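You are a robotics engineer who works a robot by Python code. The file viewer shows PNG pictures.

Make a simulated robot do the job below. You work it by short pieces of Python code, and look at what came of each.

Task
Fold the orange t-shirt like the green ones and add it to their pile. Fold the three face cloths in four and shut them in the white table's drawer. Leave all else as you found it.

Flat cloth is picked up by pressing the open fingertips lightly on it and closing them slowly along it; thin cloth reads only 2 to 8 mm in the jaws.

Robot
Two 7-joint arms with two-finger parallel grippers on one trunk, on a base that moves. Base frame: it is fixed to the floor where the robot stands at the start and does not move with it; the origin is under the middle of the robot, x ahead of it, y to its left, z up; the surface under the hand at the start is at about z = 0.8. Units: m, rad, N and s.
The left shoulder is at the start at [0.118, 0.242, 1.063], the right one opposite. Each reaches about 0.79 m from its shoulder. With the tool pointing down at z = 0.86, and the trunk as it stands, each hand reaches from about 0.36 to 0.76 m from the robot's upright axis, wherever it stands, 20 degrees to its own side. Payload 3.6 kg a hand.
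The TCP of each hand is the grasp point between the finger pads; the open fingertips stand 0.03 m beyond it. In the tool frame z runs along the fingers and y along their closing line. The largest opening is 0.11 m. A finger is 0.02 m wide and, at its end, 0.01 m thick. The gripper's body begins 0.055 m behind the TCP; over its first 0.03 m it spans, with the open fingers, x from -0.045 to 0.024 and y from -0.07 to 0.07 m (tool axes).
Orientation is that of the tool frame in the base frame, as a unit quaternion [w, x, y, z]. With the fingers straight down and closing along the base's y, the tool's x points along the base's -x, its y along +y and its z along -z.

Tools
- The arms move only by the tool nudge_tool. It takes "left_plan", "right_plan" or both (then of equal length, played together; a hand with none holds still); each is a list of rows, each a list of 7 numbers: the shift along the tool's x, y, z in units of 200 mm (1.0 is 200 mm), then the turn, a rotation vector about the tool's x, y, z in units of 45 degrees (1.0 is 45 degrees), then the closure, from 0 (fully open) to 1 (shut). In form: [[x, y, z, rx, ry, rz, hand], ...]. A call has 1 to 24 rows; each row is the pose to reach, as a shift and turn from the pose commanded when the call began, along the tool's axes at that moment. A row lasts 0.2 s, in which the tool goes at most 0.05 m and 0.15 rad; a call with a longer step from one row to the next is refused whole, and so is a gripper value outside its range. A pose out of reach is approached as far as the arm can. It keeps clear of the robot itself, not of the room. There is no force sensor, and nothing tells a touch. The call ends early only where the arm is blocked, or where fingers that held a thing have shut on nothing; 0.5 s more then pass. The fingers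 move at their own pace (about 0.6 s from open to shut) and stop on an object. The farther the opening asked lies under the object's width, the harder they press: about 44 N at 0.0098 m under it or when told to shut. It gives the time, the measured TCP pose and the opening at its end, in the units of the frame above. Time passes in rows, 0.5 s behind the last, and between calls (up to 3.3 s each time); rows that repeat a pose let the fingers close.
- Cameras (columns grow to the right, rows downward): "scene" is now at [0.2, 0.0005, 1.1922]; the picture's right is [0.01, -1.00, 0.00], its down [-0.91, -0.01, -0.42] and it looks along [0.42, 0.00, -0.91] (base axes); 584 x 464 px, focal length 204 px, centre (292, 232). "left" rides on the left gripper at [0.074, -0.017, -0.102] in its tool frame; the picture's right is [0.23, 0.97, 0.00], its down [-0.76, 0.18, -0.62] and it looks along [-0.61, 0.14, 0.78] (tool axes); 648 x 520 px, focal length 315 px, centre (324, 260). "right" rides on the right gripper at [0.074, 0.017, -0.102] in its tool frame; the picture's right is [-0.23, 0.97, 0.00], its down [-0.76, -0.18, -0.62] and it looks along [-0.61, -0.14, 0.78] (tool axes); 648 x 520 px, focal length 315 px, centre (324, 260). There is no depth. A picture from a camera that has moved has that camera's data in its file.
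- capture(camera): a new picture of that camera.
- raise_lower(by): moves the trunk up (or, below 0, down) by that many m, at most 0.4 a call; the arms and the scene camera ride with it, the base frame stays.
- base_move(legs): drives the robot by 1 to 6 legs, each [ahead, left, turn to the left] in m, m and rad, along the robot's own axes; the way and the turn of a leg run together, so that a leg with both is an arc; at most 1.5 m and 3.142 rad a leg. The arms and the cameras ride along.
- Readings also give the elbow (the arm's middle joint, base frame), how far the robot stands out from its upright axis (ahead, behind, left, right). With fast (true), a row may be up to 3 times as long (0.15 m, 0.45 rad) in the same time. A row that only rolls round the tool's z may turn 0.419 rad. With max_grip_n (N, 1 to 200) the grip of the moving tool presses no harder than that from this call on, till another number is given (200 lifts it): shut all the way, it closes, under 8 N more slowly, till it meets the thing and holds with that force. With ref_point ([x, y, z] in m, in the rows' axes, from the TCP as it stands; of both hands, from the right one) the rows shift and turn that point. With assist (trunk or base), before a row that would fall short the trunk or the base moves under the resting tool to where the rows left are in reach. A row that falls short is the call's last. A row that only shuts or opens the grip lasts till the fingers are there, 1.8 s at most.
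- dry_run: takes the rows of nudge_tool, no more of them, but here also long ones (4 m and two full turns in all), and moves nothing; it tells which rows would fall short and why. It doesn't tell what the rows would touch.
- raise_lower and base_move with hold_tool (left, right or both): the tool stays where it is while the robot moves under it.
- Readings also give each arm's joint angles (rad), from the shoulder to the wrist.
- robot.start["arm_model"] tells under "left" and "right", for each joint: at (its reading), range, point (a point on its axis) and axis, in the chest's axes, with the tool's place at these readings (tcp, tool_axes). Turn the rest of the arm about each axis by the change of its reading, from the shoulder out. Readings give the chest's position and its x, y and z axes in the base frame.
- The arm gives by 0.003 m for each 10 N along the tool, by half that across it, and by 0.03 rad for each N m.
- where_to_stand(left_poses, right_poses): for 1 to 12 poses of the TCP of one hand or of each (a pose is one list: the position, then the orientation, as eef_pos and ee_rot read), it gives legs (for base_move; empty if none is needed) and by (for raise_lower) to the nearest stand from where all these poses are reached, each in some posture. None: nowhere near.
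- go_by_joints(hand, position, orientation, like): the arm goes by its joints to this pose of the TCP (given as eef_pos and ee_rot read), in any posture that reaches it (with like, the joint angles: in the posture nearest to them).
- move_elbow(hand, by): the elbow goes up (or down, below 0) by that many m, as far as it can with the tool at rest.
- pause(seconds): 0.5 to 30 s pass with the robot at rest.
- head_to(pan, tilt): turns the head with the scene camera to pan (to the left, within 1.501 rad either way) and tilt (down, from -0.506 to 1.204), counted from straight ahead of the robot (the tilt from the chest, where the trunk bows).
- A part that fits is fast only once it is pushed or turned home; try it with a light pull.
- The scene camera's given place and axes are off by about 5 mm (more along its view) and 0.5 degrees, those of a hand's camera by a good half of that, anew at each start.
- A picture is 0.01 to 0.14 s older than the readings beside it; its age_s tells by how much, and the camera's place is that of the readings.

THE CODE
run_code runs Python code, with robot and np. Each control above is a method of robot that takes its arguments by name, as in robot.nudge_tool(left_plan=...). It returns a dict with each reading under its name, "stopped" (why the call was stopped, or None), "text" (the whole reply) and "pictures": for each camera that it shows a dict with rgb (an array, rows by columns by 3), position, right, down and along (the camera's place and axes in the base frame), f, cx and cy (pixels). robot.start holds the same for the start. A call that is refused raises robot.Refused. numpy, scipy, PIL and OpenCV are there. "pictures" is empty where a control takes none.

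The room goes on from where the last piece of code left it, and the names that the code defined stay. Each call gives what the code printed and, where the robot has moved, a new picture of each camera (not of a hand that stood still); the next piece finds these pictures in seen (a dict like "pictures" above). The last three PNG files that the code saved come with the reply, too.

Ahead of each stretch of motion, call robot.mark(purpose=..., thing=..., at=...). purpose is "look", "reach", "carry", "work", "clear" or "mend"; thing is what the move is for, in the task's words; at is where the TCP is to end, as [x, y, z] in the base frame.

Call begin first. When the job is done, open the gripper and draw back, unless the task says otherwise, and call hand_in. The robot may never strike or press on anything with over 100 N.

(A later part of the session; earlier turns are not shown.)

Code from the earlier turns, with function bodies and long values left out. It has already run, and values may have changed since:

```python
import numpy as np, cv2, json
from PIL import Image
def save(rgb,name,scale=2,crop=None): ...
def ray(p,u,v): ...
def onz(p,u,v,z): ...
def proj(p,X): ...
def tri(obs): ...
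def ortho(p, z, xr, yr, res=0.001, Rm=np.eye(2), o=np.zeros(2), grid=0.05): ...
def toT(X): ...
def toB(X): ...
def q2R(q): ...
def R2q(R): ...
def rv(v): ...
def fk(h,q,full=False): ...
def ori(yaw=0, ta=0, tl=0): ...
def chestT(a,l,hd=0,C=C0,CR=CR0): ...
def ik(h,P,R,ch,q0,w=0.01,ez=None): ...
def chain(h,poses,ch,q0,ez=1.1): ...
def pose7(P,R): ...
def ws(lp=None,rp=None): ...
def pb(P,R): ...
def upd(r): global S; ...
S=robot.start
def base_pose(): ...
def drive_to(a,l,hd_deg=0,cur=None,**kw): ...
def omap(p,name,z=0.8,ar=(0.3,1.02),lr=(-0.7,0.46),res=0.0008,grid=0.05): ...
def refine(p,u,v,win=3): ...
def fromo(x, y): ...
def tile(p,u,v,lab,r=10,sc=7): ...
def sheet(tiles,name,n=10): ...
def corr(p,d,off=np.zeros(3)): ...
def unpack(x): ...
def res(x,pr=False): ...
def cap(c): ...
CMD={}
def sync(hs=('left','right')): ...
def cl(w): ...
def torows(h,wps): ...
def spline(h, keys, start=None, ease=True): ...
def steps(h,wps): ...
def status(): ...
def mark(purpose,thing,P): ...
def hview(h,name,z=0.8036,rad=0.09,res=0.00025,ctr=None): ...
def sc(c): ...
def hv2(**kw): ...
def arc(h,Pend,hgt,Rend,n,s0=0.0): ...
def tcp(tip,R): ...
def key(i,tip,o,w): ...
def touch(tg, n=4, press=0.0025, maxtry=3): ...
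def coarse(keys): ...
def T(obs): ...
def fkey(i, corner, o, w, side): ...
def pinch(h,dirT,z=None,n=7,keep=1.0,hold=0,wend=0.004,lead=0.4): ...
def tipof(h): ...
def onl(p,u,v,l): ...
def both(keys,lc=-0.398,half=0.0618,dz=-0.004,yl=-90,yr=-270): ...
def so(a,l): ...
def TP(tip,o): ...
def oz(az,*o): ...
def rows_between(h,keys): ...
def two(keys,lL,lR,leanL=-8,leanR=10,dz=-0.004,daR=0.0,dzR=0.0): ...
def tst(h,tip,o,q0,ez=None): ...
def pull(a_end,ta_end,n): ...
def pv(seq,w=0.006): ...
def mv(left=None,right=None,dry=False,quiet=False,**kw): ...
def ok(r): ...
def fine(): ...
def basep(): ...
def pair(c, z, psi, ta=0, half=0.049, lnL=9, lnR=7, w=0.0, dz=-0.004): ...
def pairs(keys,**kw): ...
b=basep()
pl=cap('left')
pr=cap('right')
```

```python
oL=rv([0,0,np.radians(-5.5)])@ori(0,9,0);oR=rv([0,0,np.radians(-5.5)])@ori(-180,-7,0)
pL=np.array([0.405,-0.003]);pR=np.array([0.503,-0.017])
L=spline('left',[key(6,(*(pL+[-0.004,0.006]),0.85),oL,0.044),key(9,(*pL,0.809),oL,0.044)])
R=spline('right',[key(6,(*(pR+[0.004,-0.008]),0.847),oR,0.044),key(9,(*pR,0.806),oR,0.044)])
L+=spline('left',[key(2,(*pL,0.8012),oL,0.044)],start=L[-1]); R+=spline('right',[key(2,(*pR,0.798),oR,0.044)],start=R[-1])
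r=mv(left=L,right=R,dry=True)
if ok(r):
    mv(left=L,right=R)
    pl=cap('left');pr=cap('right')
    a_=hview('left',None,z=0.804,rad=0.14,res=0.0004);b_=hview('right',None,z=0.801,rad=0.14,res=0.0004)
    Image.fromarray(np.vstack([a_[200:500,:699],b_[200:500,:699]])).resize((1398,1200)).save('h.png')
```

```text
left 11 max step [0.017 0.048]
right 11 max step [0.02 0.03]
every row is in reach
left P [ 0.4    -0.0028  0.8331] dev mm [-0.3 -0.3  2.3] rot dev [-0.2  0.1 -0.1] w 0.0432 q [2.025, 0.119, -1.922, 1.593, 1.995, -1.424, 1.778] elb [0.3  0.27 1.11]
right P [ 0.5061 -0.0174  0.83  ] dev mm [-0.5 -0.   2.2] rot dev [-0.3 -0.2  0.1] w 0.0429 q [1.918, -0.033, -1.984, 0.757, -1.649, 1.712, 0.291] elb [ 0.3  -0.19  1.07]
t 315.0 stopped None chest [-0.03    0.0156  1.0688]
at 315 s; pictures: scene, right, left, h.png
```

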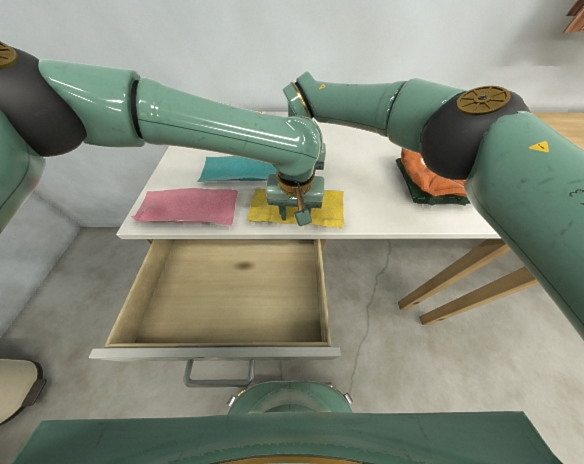

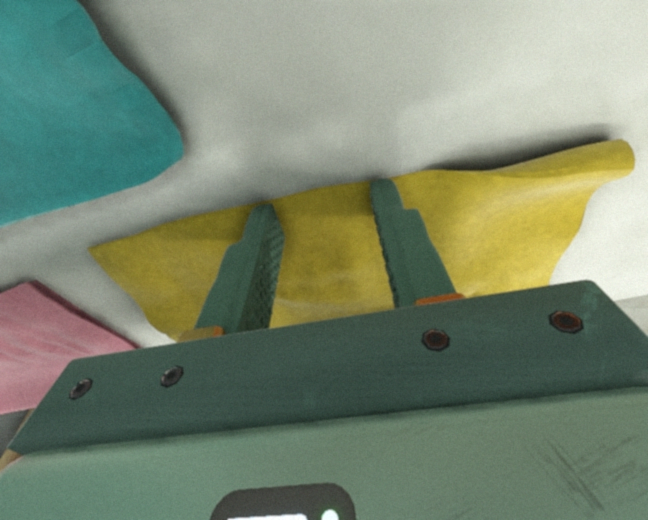

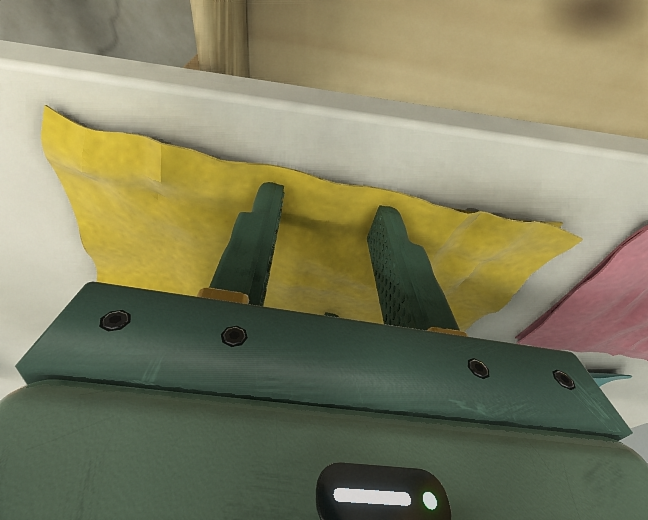

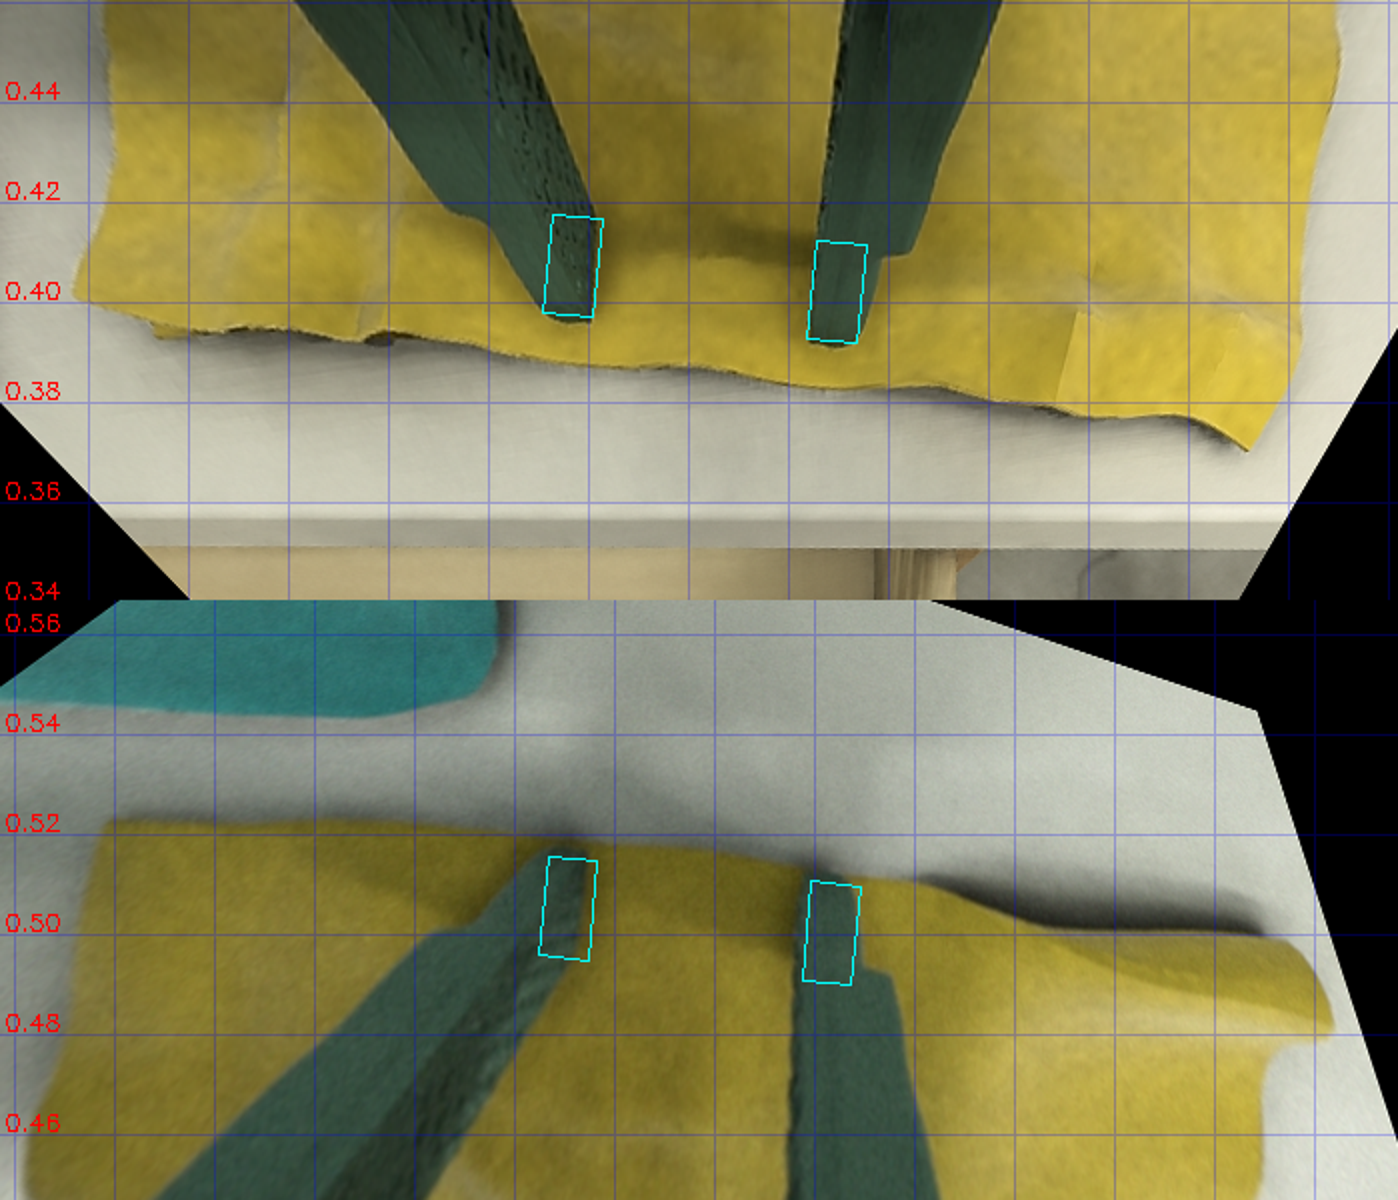

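```python
mark('work','yellow face cloth',(0.40,-0.003,0.83))
L=pinch('left',(0,0),z=CMD['left'][0][2]-0.001,n=4,keep=0); R=pinch('right',(0,0),z=CMD['right'][0][2]-0.001,n=4,keep=0)
mv(left=L,right=R)
def hz(name='h.png',box=(100,340,170,480),f=2.4):
    global pl,pr
    pl=cap('left');pr=cap('right')
    Image.fromarray(np.hstack([cv2.resize(p['rgb'][box[0]:box[1],box[2]:box[3]],None,fx=f,fy=f,interpolation=cv2.INTER_CUBIC) for p in(pl,pr)])).save(name)
hz()
```

```text
left P [ 0.3999 -0.0031  0.833 ] dev mm [-0.4 -0.5  3.2] rot dev [ 0.1 -0.3 -0.1] w 0.004 q [2.026, 0.115, -1.923, 1.592, 1.995, -1.428, 1.784] elb [0.3  0.27 1.11]
right P [ 0.5064 -0.0168  0.83  ] dev mm [-0.2  0.5  3.2] rot dev [-0.1 -0.1 -0. ] w 0.0033 q [1.915, -0.037, -1.984, 0.747, -1.648, 1.714, 0.286] elb [ 0.3  -0.19  1.07]
t 321.5 stopped None chest [-0.0303  0.0154  1.0686]
at 322 s; pictures: scene, right, left, h.png
```

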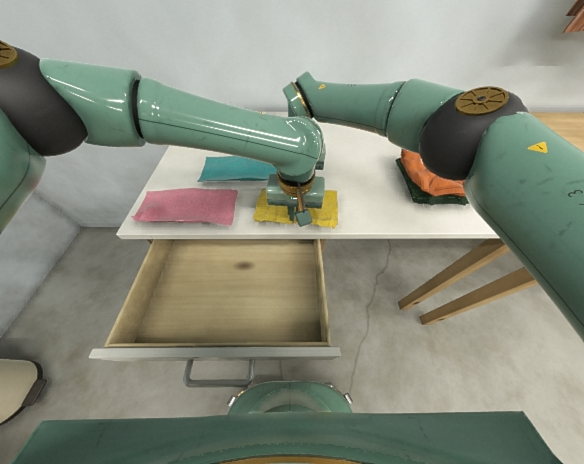

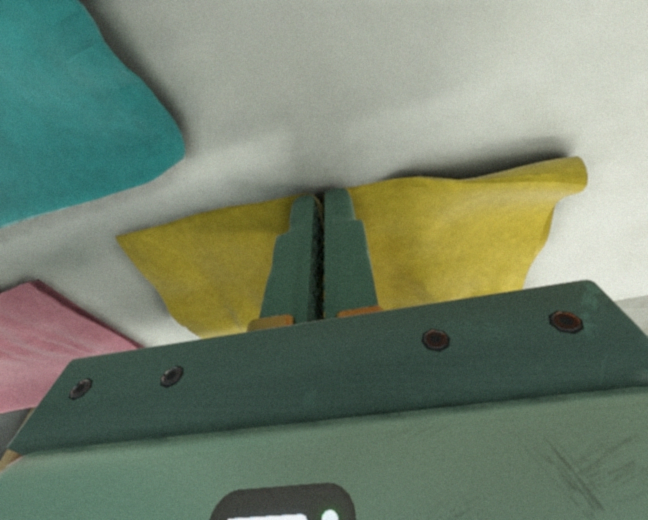

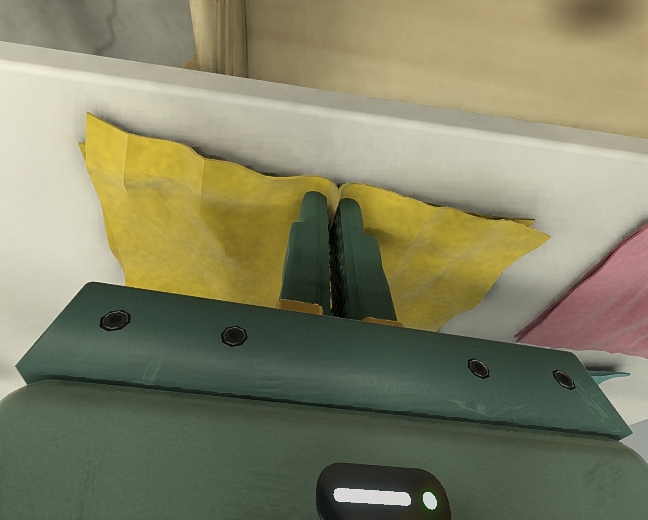

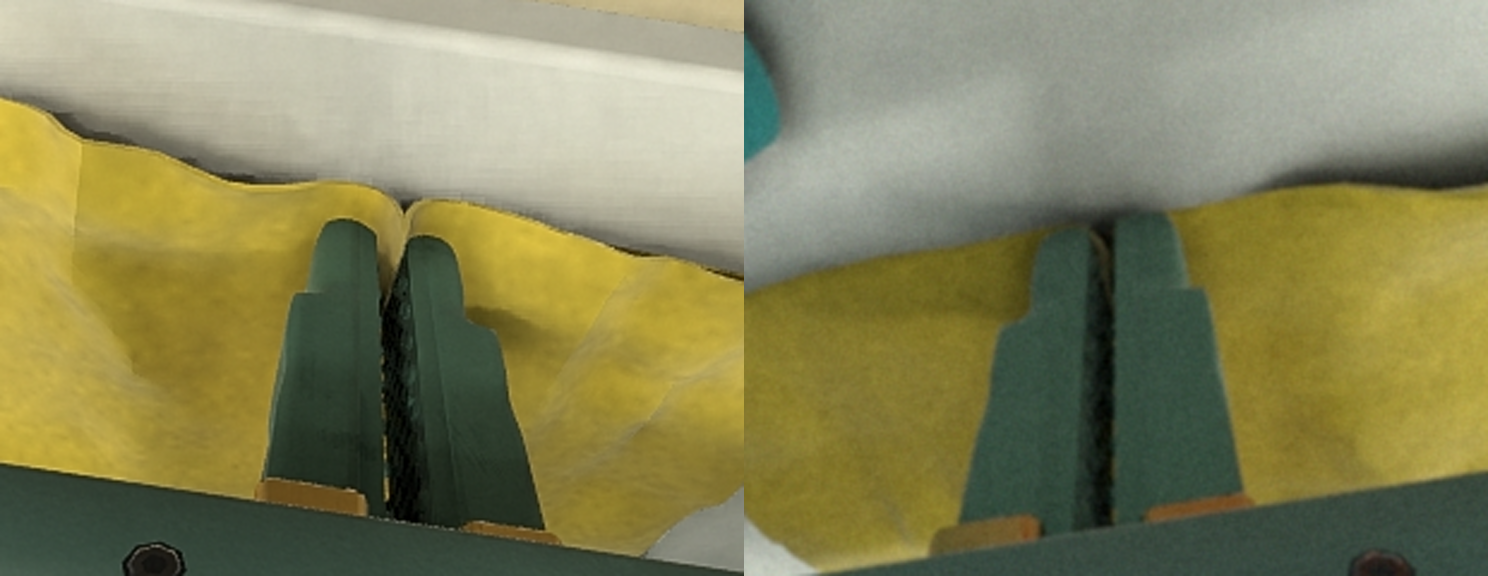

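```python
def pair(c,z,psi,ta=0,half=0.049,lnL=9,lnR=7,w=0.0,dz=-0.003,daR=0.0):
    Rz=rv([0,0,np.radians(psi)]);Ry=rv([0,-np.radians(ta),0]);u=Rz@np.array([1.0,0,0])
    c=np.array([c[0],c[1],z])
    RL=Ry@Rz@ori(0,lnL,0);RR=Ry@Rz@ori(-180,-lnR,0)
    return (c-half*u,RL,w),(c+half*u+[daR,0,dz],RR,w)
def liftturn(cend,half=0.0475,z=0.938):
    tl,tr=tipof('left'),tipof('right');c0=(tl+tr)[:2]/2-[0.002,0]
    psi0=np.degrees(np.arctan2(tr[1]-tl[1],tr[0]-tl[0]))
    L=spline('left',[key(5,tl+[0,0,0.085],CMD['left'][1],0)]);R=spline('right',[key(5,tr+[0,0,0.085],CMD['right'][1],0)])
    KL=[key(4,tl+[0,0,0.07],CMD['left'][1],0)];KR=[key(4,tr+[0,0,0.07],CMD['right'][1],0)]
    for i,s,zz in[(7,0.08,z-0.012),(10,0.30,z),(13,0.58,z),(16,0.84,z),(19,1.0,z)]:
        l,r=pair(c0+(np.array(cend)-c0)*s,zz,psi0+(-90-psi0)*s,ta=4*s,half=half,daR=0.004)
        KL.append(key(i,*l));KR.append(key(i,*r))
    return spline('left',KL),spline('right',KR)
mark('work','yellow face cloth',(0.40,0.06,0.97))
L,R=liftturn((0.402,0.012))
print([round(float(np.linalg.norm(a[0]+a[1][:,2]*.03-b[0]-b[1][:,2]*.03)),3) for a,b in zip(L,R)])
r=mv(left=L,right=R,dry=True)
if ok(r):
    mv(left=L,right=R)
    ps=cap('scene');save(ps['rgb'],'s.png',6,(220,110,370,250));hz(box=(40,340,170,480),f=2.2)
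```

```text
[0.099, 0.099, 0.099, 0.099, 0.099, 0.099, 0.099, 0.099, 0.099, 0.098, 0.098, 0.097, 0.097, 0.097, 0.096, 0.096, 0.096, 0.095, 0.095]
left 19 max step [0.022 0.134]
right 19 max step [0.022 0.134]
every row is in reach
left P [0.3993 0.0631 0.968 ] dev mm [-0.6 -1.1  0.4] rot dev [-0.2  0.  -0.3] w 0.004 q [1.995, 0.426, -1.468, 1.707, 2.299, -1.866, 0.309] elb [0.28 0.36 1.11]
right P [ 0.4032 -0.0381  0.9655] dev mm [-0.8  1.   0.8] rot dev [ 0.2 -0.2 -0.1] w 0.0033 q [2.225, 0.412, -1.772, 1.696, -1.74, 1.607, 2.33] elb [ 0.27 -0.32  1.17]
t 325.7 stopped None chest [-0.0293  0.0155  1.0685]
at 326 s; pictures: scene, right, left, s.png, h.png
```

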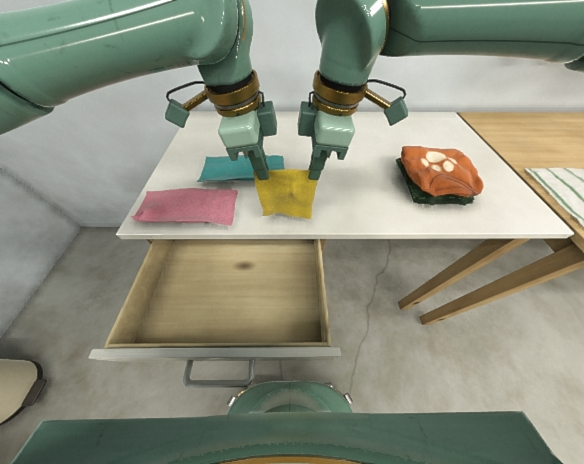

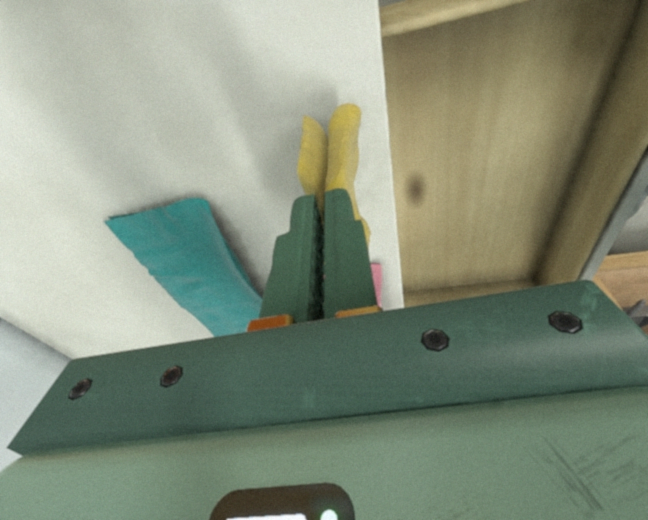

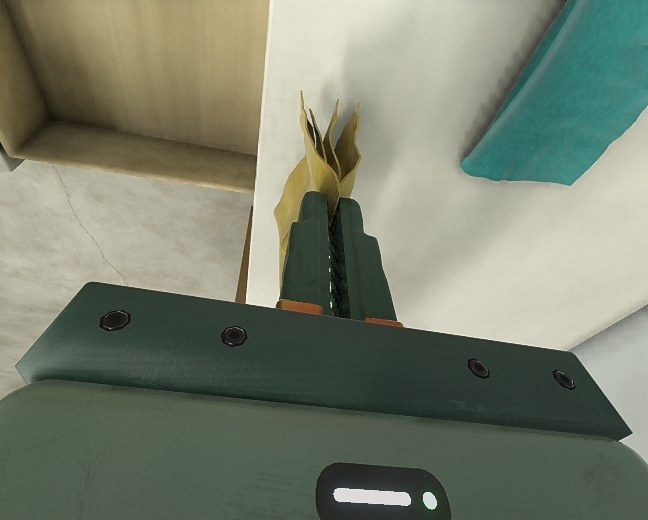

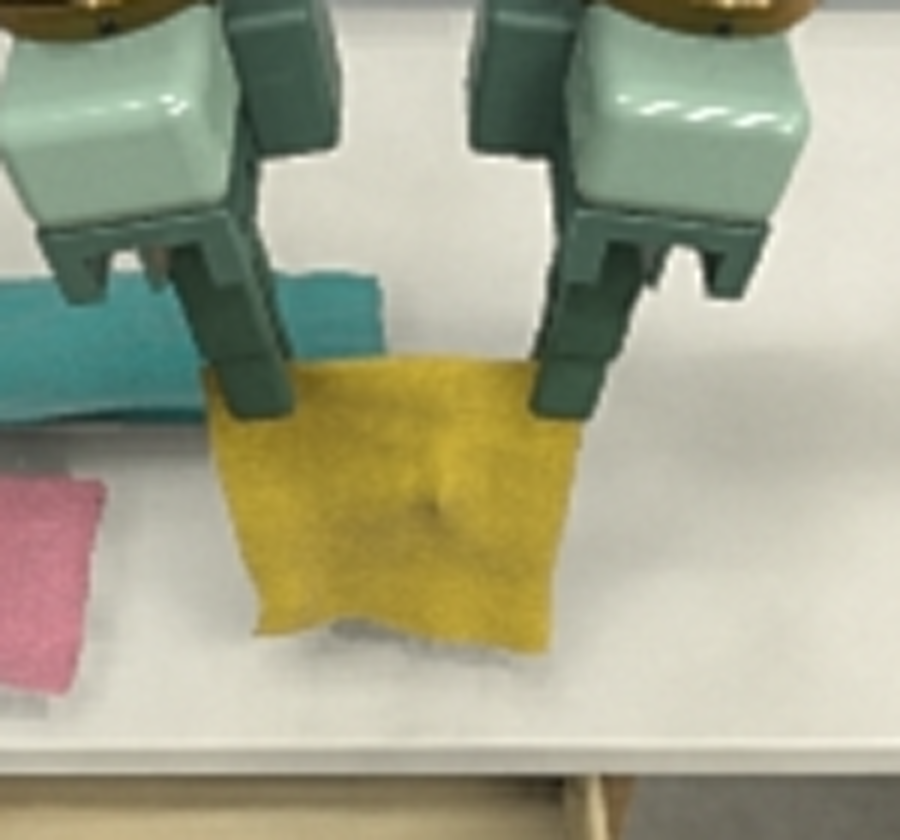

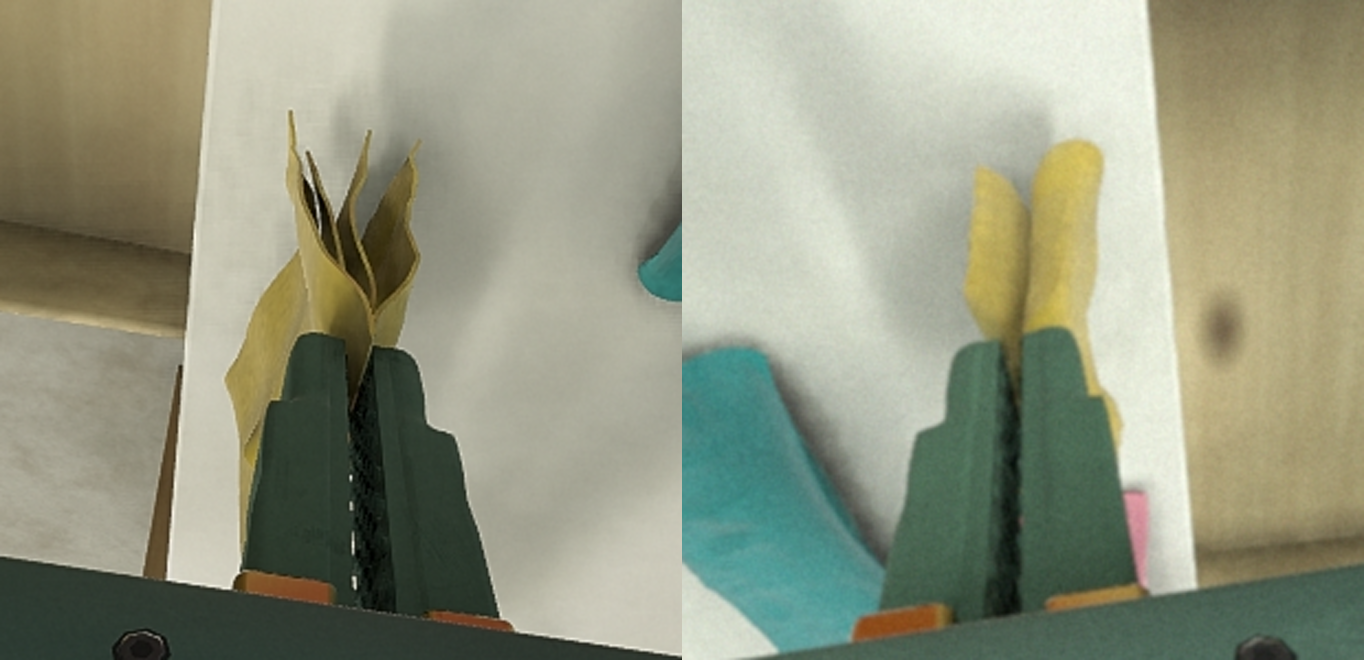

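```python
mark('carry','yellow face cloth',(0.325,0.066,0.97))
drive_to(-0.203,0.02,0); sync(); print(tipof('left'),tipof('right'))
ps=cap('scene');pl=cap('left');pr=cap('right')
omap(pr,'r.png',z=0.69,ar=(0.1,0.42),lr=(-0.14,0.2),res=0.0005,grid=0.02);omap(pr,'r2.png',z=0.76,ar=(0.1,0.42),lr=(-0.14,0.2),res=0.0005,grid=0.02)
```

```text
stopped None pos [-0.1987  0.0186  0.    ] hd -0.011747867882735161
[0.3274 0.0616 0.9384] [ 0.3313 -0.0313  0.9359]
at 328 s; pictures: scene, right, left, r.png, r2.png
```

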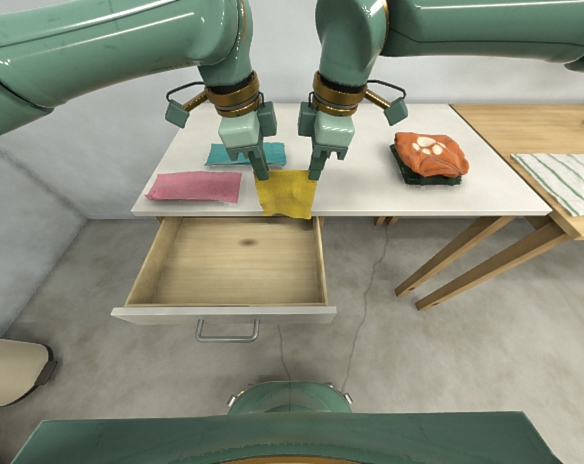

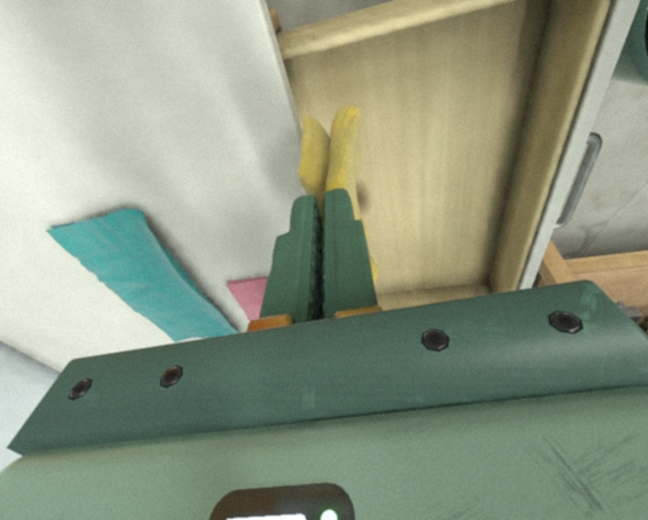

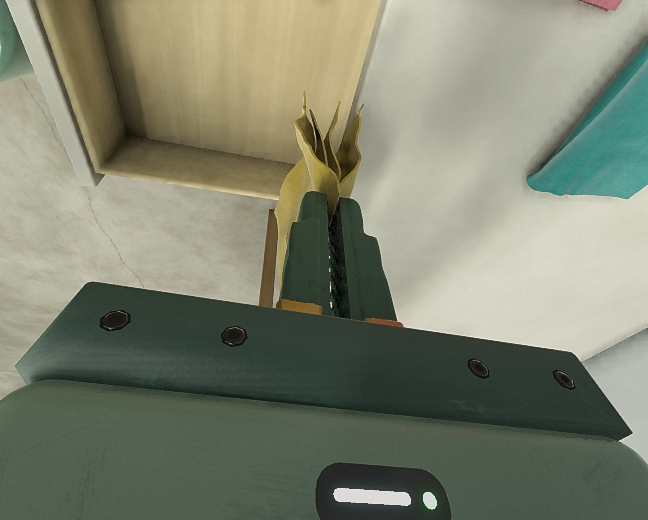

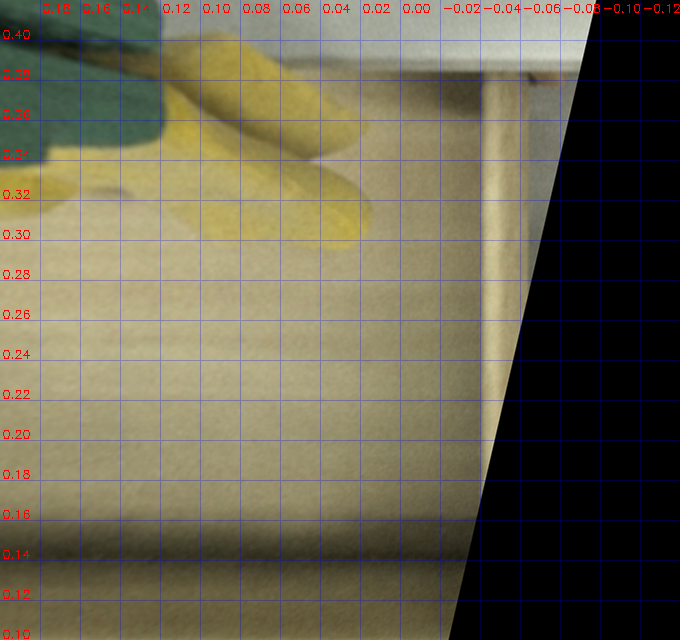

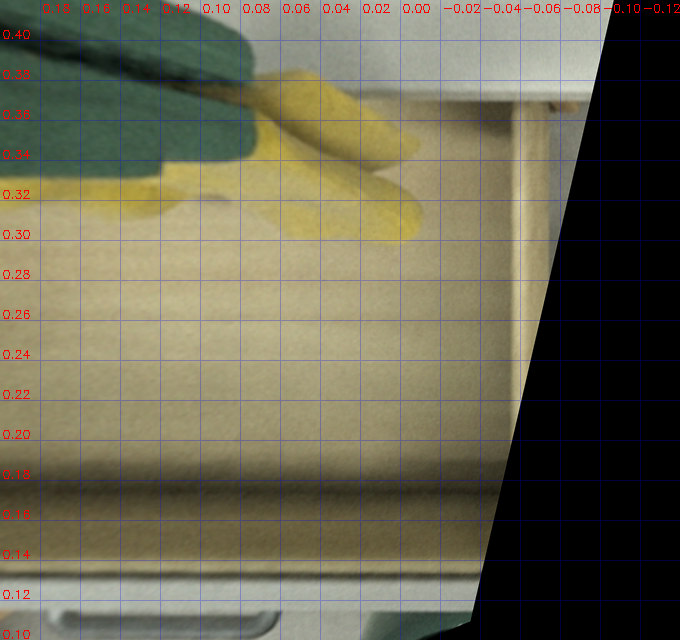

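```python
mark('carry','yellow face cloth',(0.195,0.066,0.74))
lc=0.018
kw=dict(half=0.047,daR=0.004)
L,R=pairs([(3,(0.325,lc),0.865,-90,5,0),(7,(0.333,lc),0.803,-90,8,0),(9,(0.321,lc),0.790,-90,8,0),(12,(0.283,lc),0.774,-90,9,0)],**kw)
r=mv(left=L,right=R,dry=True)
if ok(r):
    mv(left=L,right=R)
    ps=cap('scene');save(ps['rgb'],'s.png',6,(220,170,370,310));hz(box=(40,340,170,480),f=2.2)
```

```text
left 12 max step [0.029 0.013]
right 12 max step [0.029 0.013]
every row is in reach
left P [0.2788 0.0684 0.803 ] dev mm [ 0.5 -1.3 -0.3] rot dev [-0.2  0.4  0.1] w 0.004 q [1.644, 0.496, -1.588, 1.979, 1.712, -1.634, 0.415] elb [0.2  0.38 1.  ]
right P [ 0.2823 -0.0324  0.8004] dev mm [ 0.   0.3 -0. ] rot dev [0.3 0.1 0.2] w 0.0033 q [1.943, 0.426, -1.93, 1.958, -2.14, 1.311, 2.777] elb [ 0.21 -0.33  1.08]
t 330.7 stopped None chest [-0.1027  0.0187  1.0681]
at 331 s; pictures: scene, right, left, s.png, h.png
```

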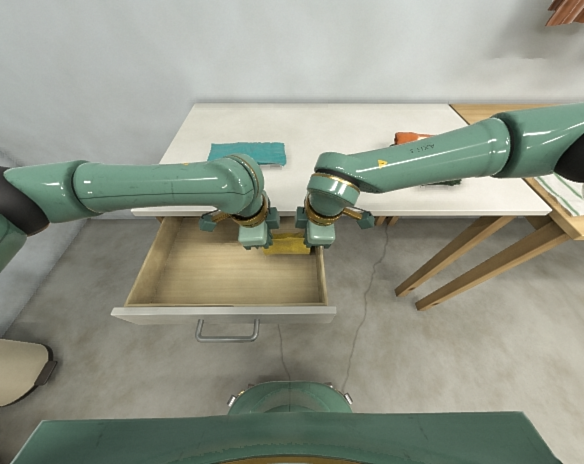

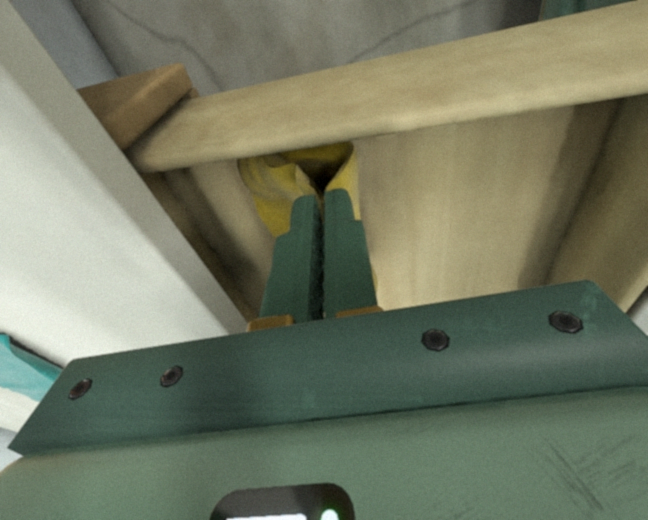

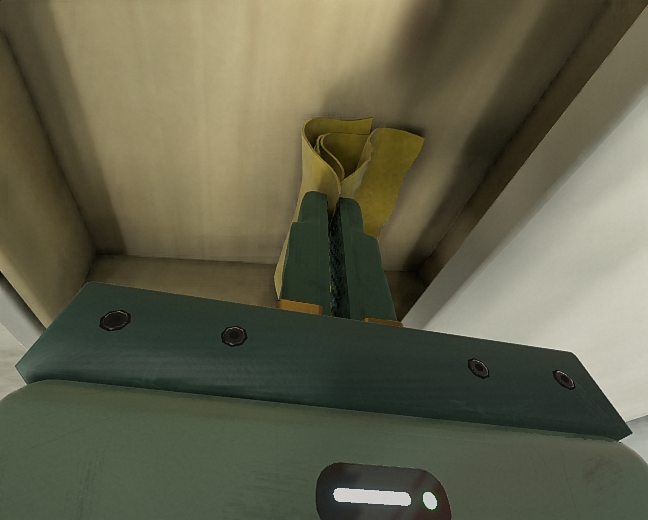

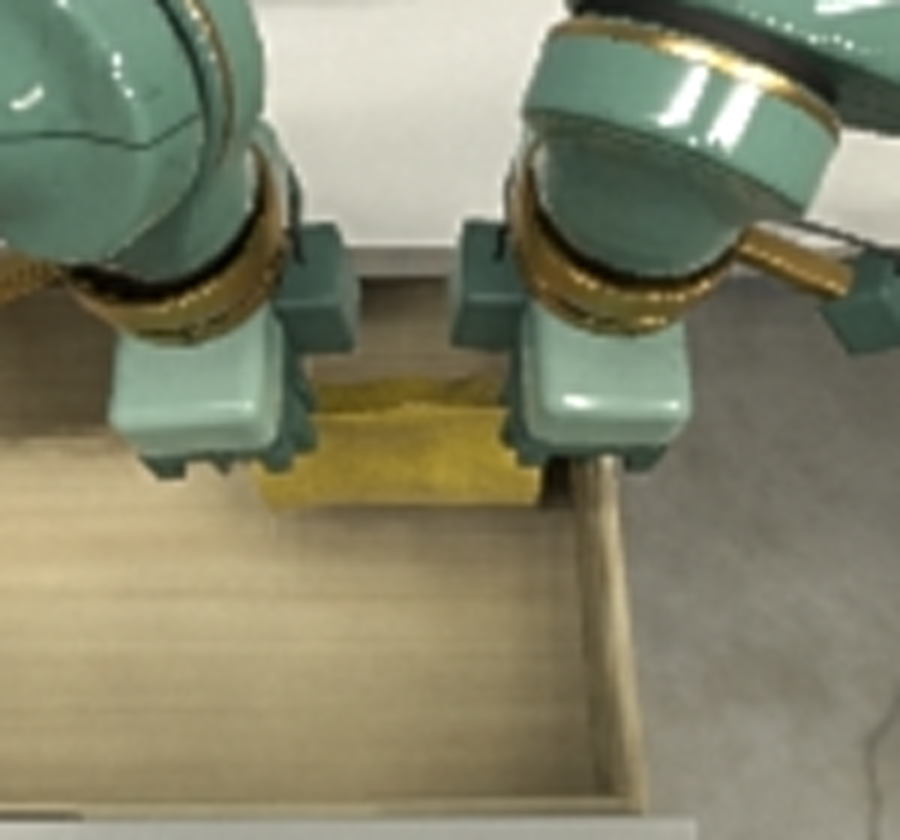

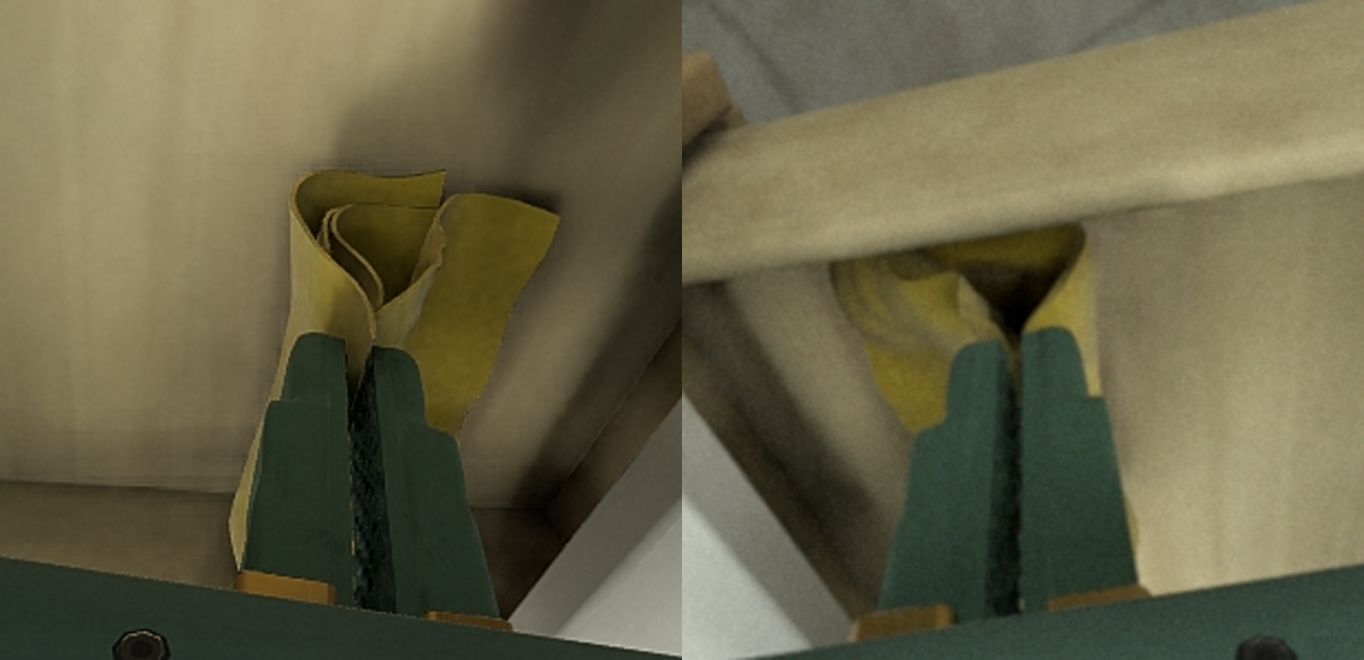

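```python
L,R=pairs([(3,(0.243,lc),0.754,-90,9,0),(6,(0.208,lc),0.727,-90,7,0),(8,(0.194,lc),0.712,-90,4,0)],**kw)
r=mv(left=L,right=R,dry=True)
if ok(r):
    mv(left=L,right=R)
    ps=cap('scene');save(ps['rgb'],'s.png',6,(220,200,370,340));hz(box=(40,340,170,580),f=1.8)
```

```text
left 8 max step [0.017 0.026]
right 8 max step [0.017 0.026]
every row is in reach
left P [0.1926 0.0686 0.7423] dev mm [ 0.7 -1.1  0.7] rot dev [-0.1 -0.  -0. ] w 0.004 q [1.503, 0.506, -1.703, 2.15, 1.543, -1.604, 0.597] elb [0.18 0.39 0.96]
right P [ 0.1959 -0.0321  0.7392] dev mm [-0.   0.5  0.5] rot dev [0.1 0.1 0.3] w 0.0033 q [1.709, 0.44, -1.92, 2.124, -2.398, 1.407, 2.944] elb [ 0.21 -0.33  1.01]
t 332.8 stopped None chest [-0.1033  0.0189  1.0695]
at 333 s; pictures: scene, right, left, s.png, h.png
```

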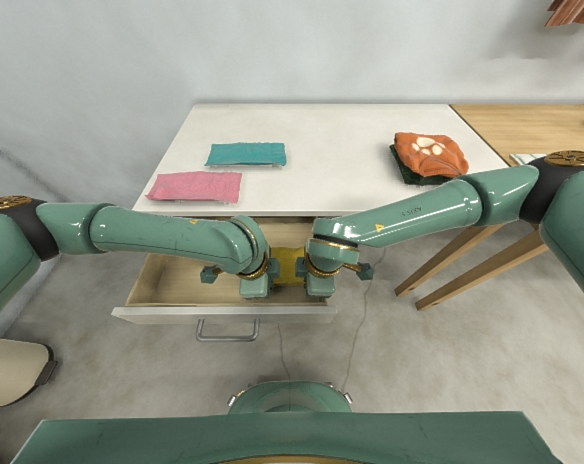

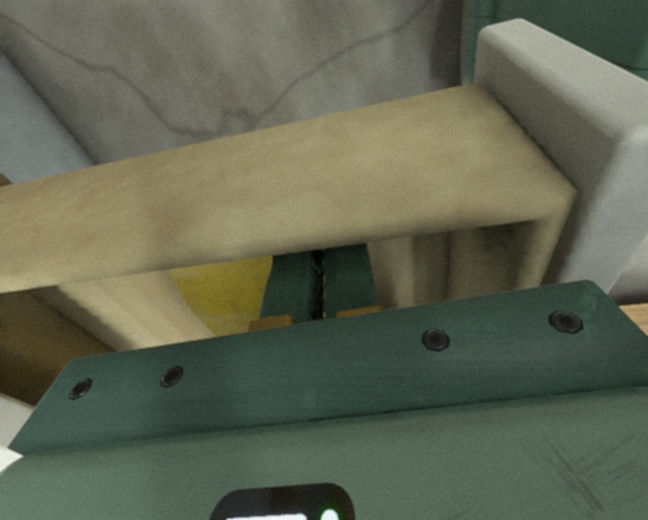

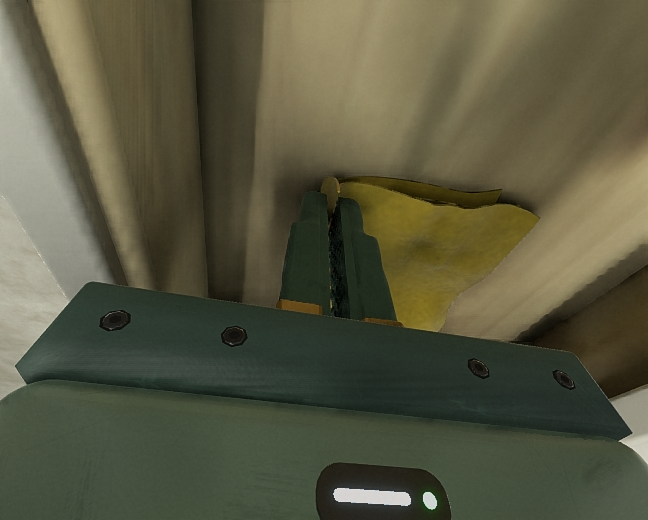

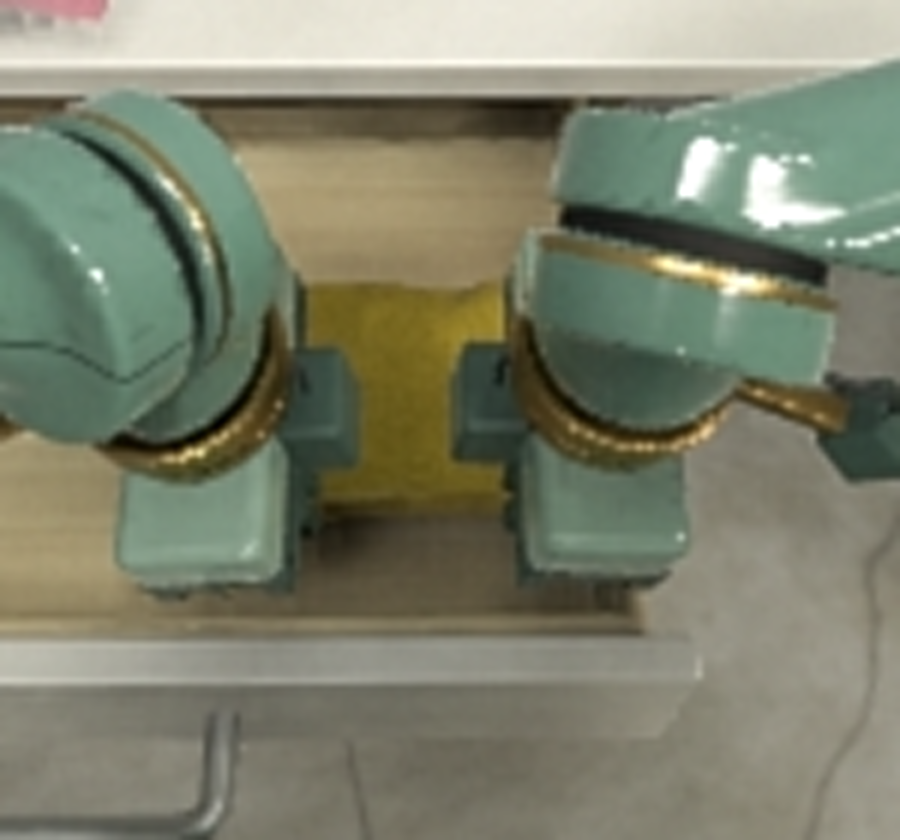

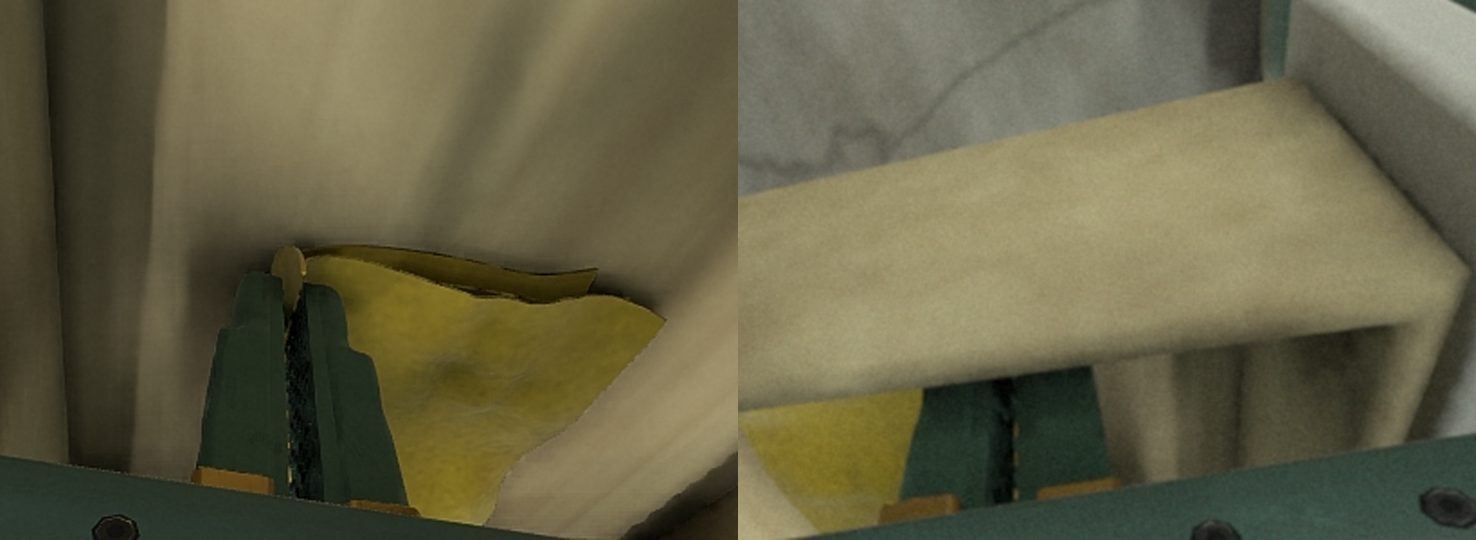

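```python
mark('clear','yellow face cloth',(0.25,0.066,0.91))
L,R=pairs([(2,(0.190,lc),0.712,-90,3,0.017),(4,(0.177,lc),0.716,-90,0,0.018),(6,(0.177,lc),0.745,-90,0,0.02),(9,(0.21,lc),0.82,-90,2,0.03),(12,(0.27,lc),0.875,-90,3,0.04)],**kw)
r=mv(left=L,right=R,dry=True)
if ok(r):
    mv(left=L,right=R)
    ps=cap('scene');save(ps['rgb'],'s.png',6,(220,200,370,340));hz(box=(0,300,100,450),f=2)
```

```text
left 12 max step [0.032 0.026]
right 12 max step [0.032 0.026]
every row is in reach
left P [0.2691 0.0688 0.9044] dev mm [ 0.7 -0.9 -0.2] rot dev [-0.3  0.3  0. ] w 0.0399 q [1.874, 0.496, -1.506, 1.972, 2.136, -1.766, 0.452] elb [0.2  0.38 1.07]
right P [ 0.2731 -0.0331  0.9019] dev mm [ 0.7 -0.5  0.2] rot dev [-0.1  0.2  0.2] w 0.0403 q [2.032, 0.469, -1.689, 1.944, -1.95, 1.618, 2.545] elb [ 0.2  -0.34  1.11]
t 335.5 stopped None chest [-0.103   0.0186  1.0685]
at 336 s; pictures: scene, right, left, s.png, h.png
```

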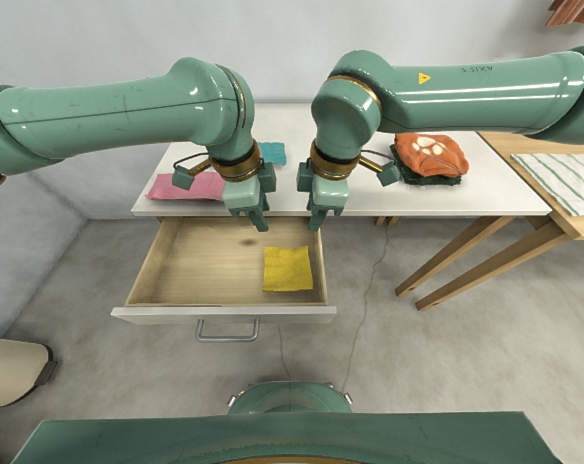

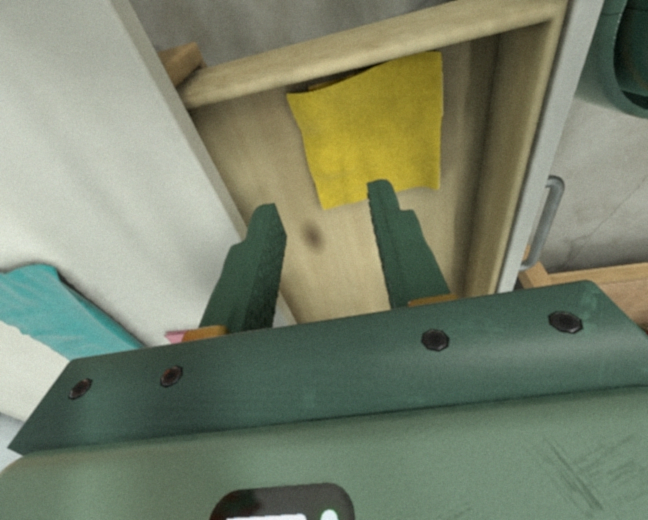

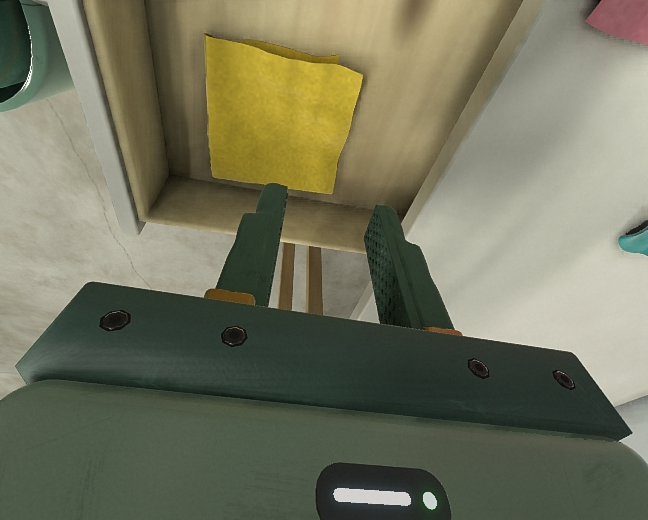

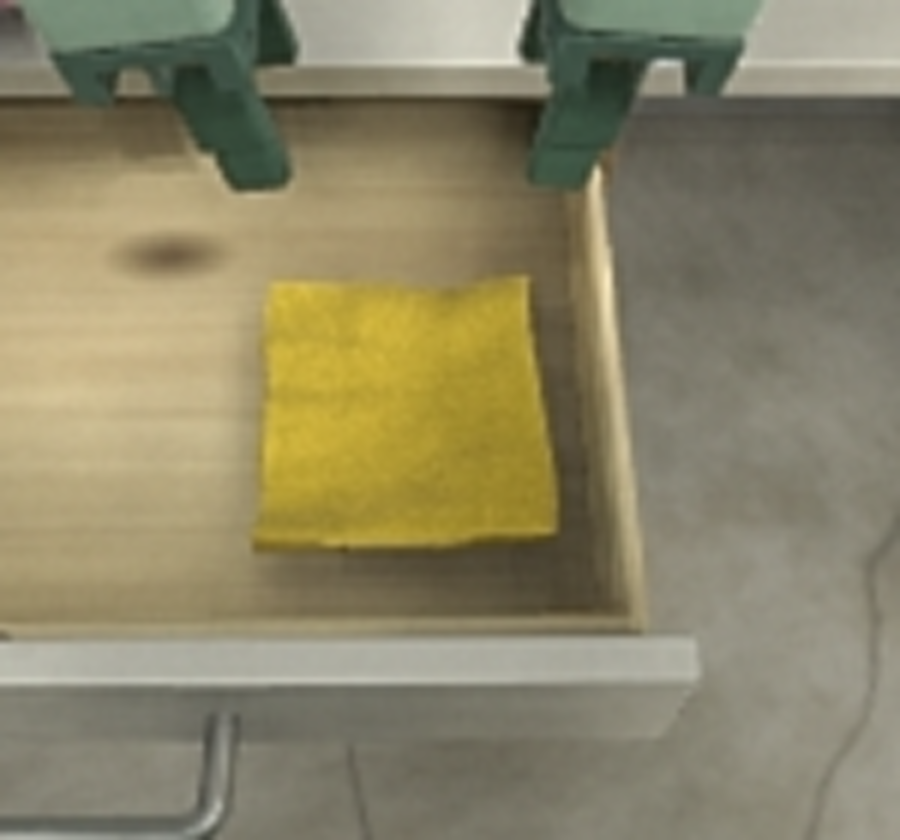

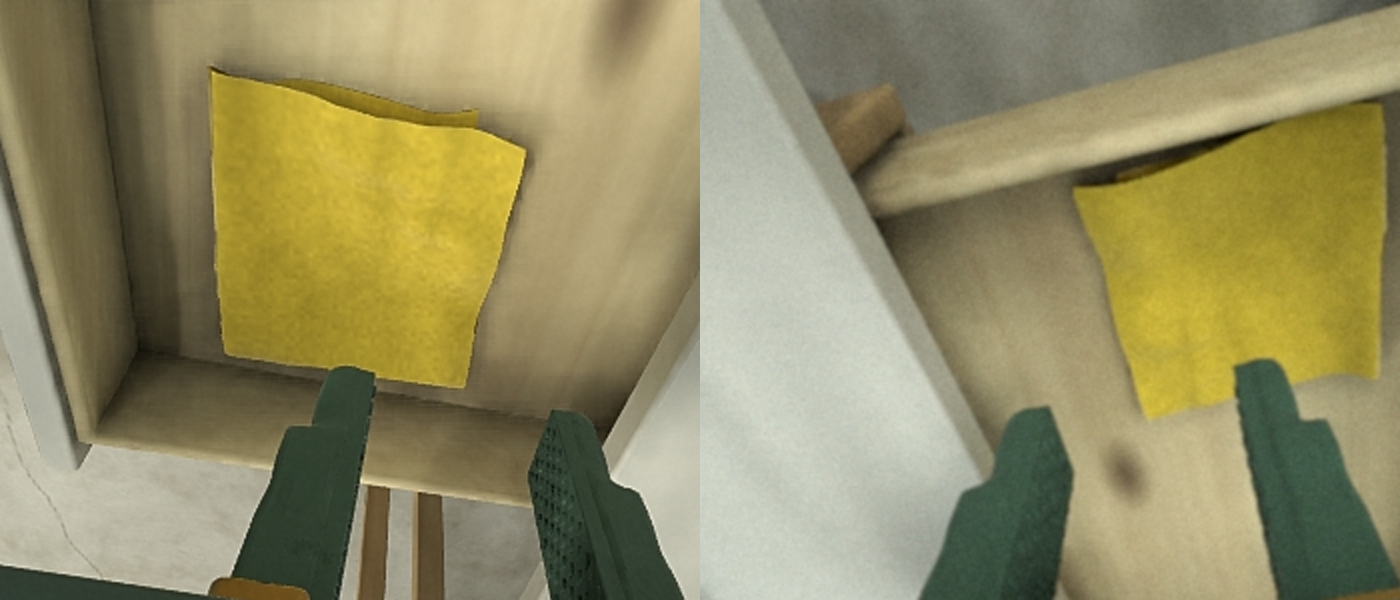

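```python
print('top far-left',T([(pl,362.7,74.5),(ps,265.2,247),(pr,324,209)]))
print('top far-right',T([(pl,332,193.5),(ps,307.8,246),(pr,286.5,93.5)]))
print('near-left',T([(pl,205.5,34),(ps,262.3,291.3),(pr,440,188)]))
print('near-right',T([(pl,211.5,177),(ps,312.8,289),(pr,441.5,52)]))
print('bottom corner',toT(onz(pl,339,55,0.694)),'2nd',toT(onz(pr,308,88,0.692)))
```

```text
top far-left (array([0.3025, 0.0808, 0.717 ]), [array([ 2.4, -1.2]), array([ 0.6, -0.2]), array([ 2.1, -0.1])])
top far-right (array([ 0.3067, -0.0361,  0.7151]), [array([ 1.5, -0.6]), array([ 0.4, -0.4]), array([ 2.9, -0.4])])
near-left (array([0.1823, 0.081 , 0.7132]), [array([ 1.1, -3.1]), array([ 0.4, -1.1]), array([ 3.3, -1.5])])
near-right (array([ 0.185 , -0.0401,  0.7167]), [array([ 2.6, -1.1]), array([-0.1, -0.8]), array([ 6. , -2.9])])
bottom corner [0.2821 0.0826 0.694 ] 2nd [ 0.2942 -0.0299  0.692 ]
at 336 s; pictures: none, as the robot has not moved
```

```python
mark('reach','pink face cloth',(0.40,0.29,0.91))
b=basep()
L,R=pairs([(4,(b[0]+0.50,b[1]-0.005),0.885,-66,2,0.044),(8,(b[0]+0.54,b[1]-0.012),0.885,-34,1,0.044),(12,(b[0]+0.572,b[1]-0.02),0.875,-3,0,0.044)],half=0.053)
r=mv(left=L,right=R,dry=True)
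if ok(r):
    mv(left=L,right=R,quiet=True)
    drive_to(-0.122,0.305,0); sync(); print(tipof('left'),tipof('right'))
    ps=cap('scene');pl=cap('left');pr=cap('right')
    omap(pl,'l.png',z=0.806,ar=(0.34,0.58),lr=(0.12,0.44),res=0.0004,grid=0.02);omap(pr,'r.png',z=0.802,ar=(0.34,0.58),lr=(0.12,0.44),res=0.0004,grid=0.02)
```

```text
left 12 max step [0.014 0.14 ]
right 12 max step [0.018 0.14 ]
every row is in reach
stopped None pos [-0.1259  0.2974  0.    ] hd 0.09695794815420207
[0.3975 0.2811 0.8744] [0.503  0.2764 0.8712]
at 341 s; pictures: scene, right, left, l.png, r.png
```

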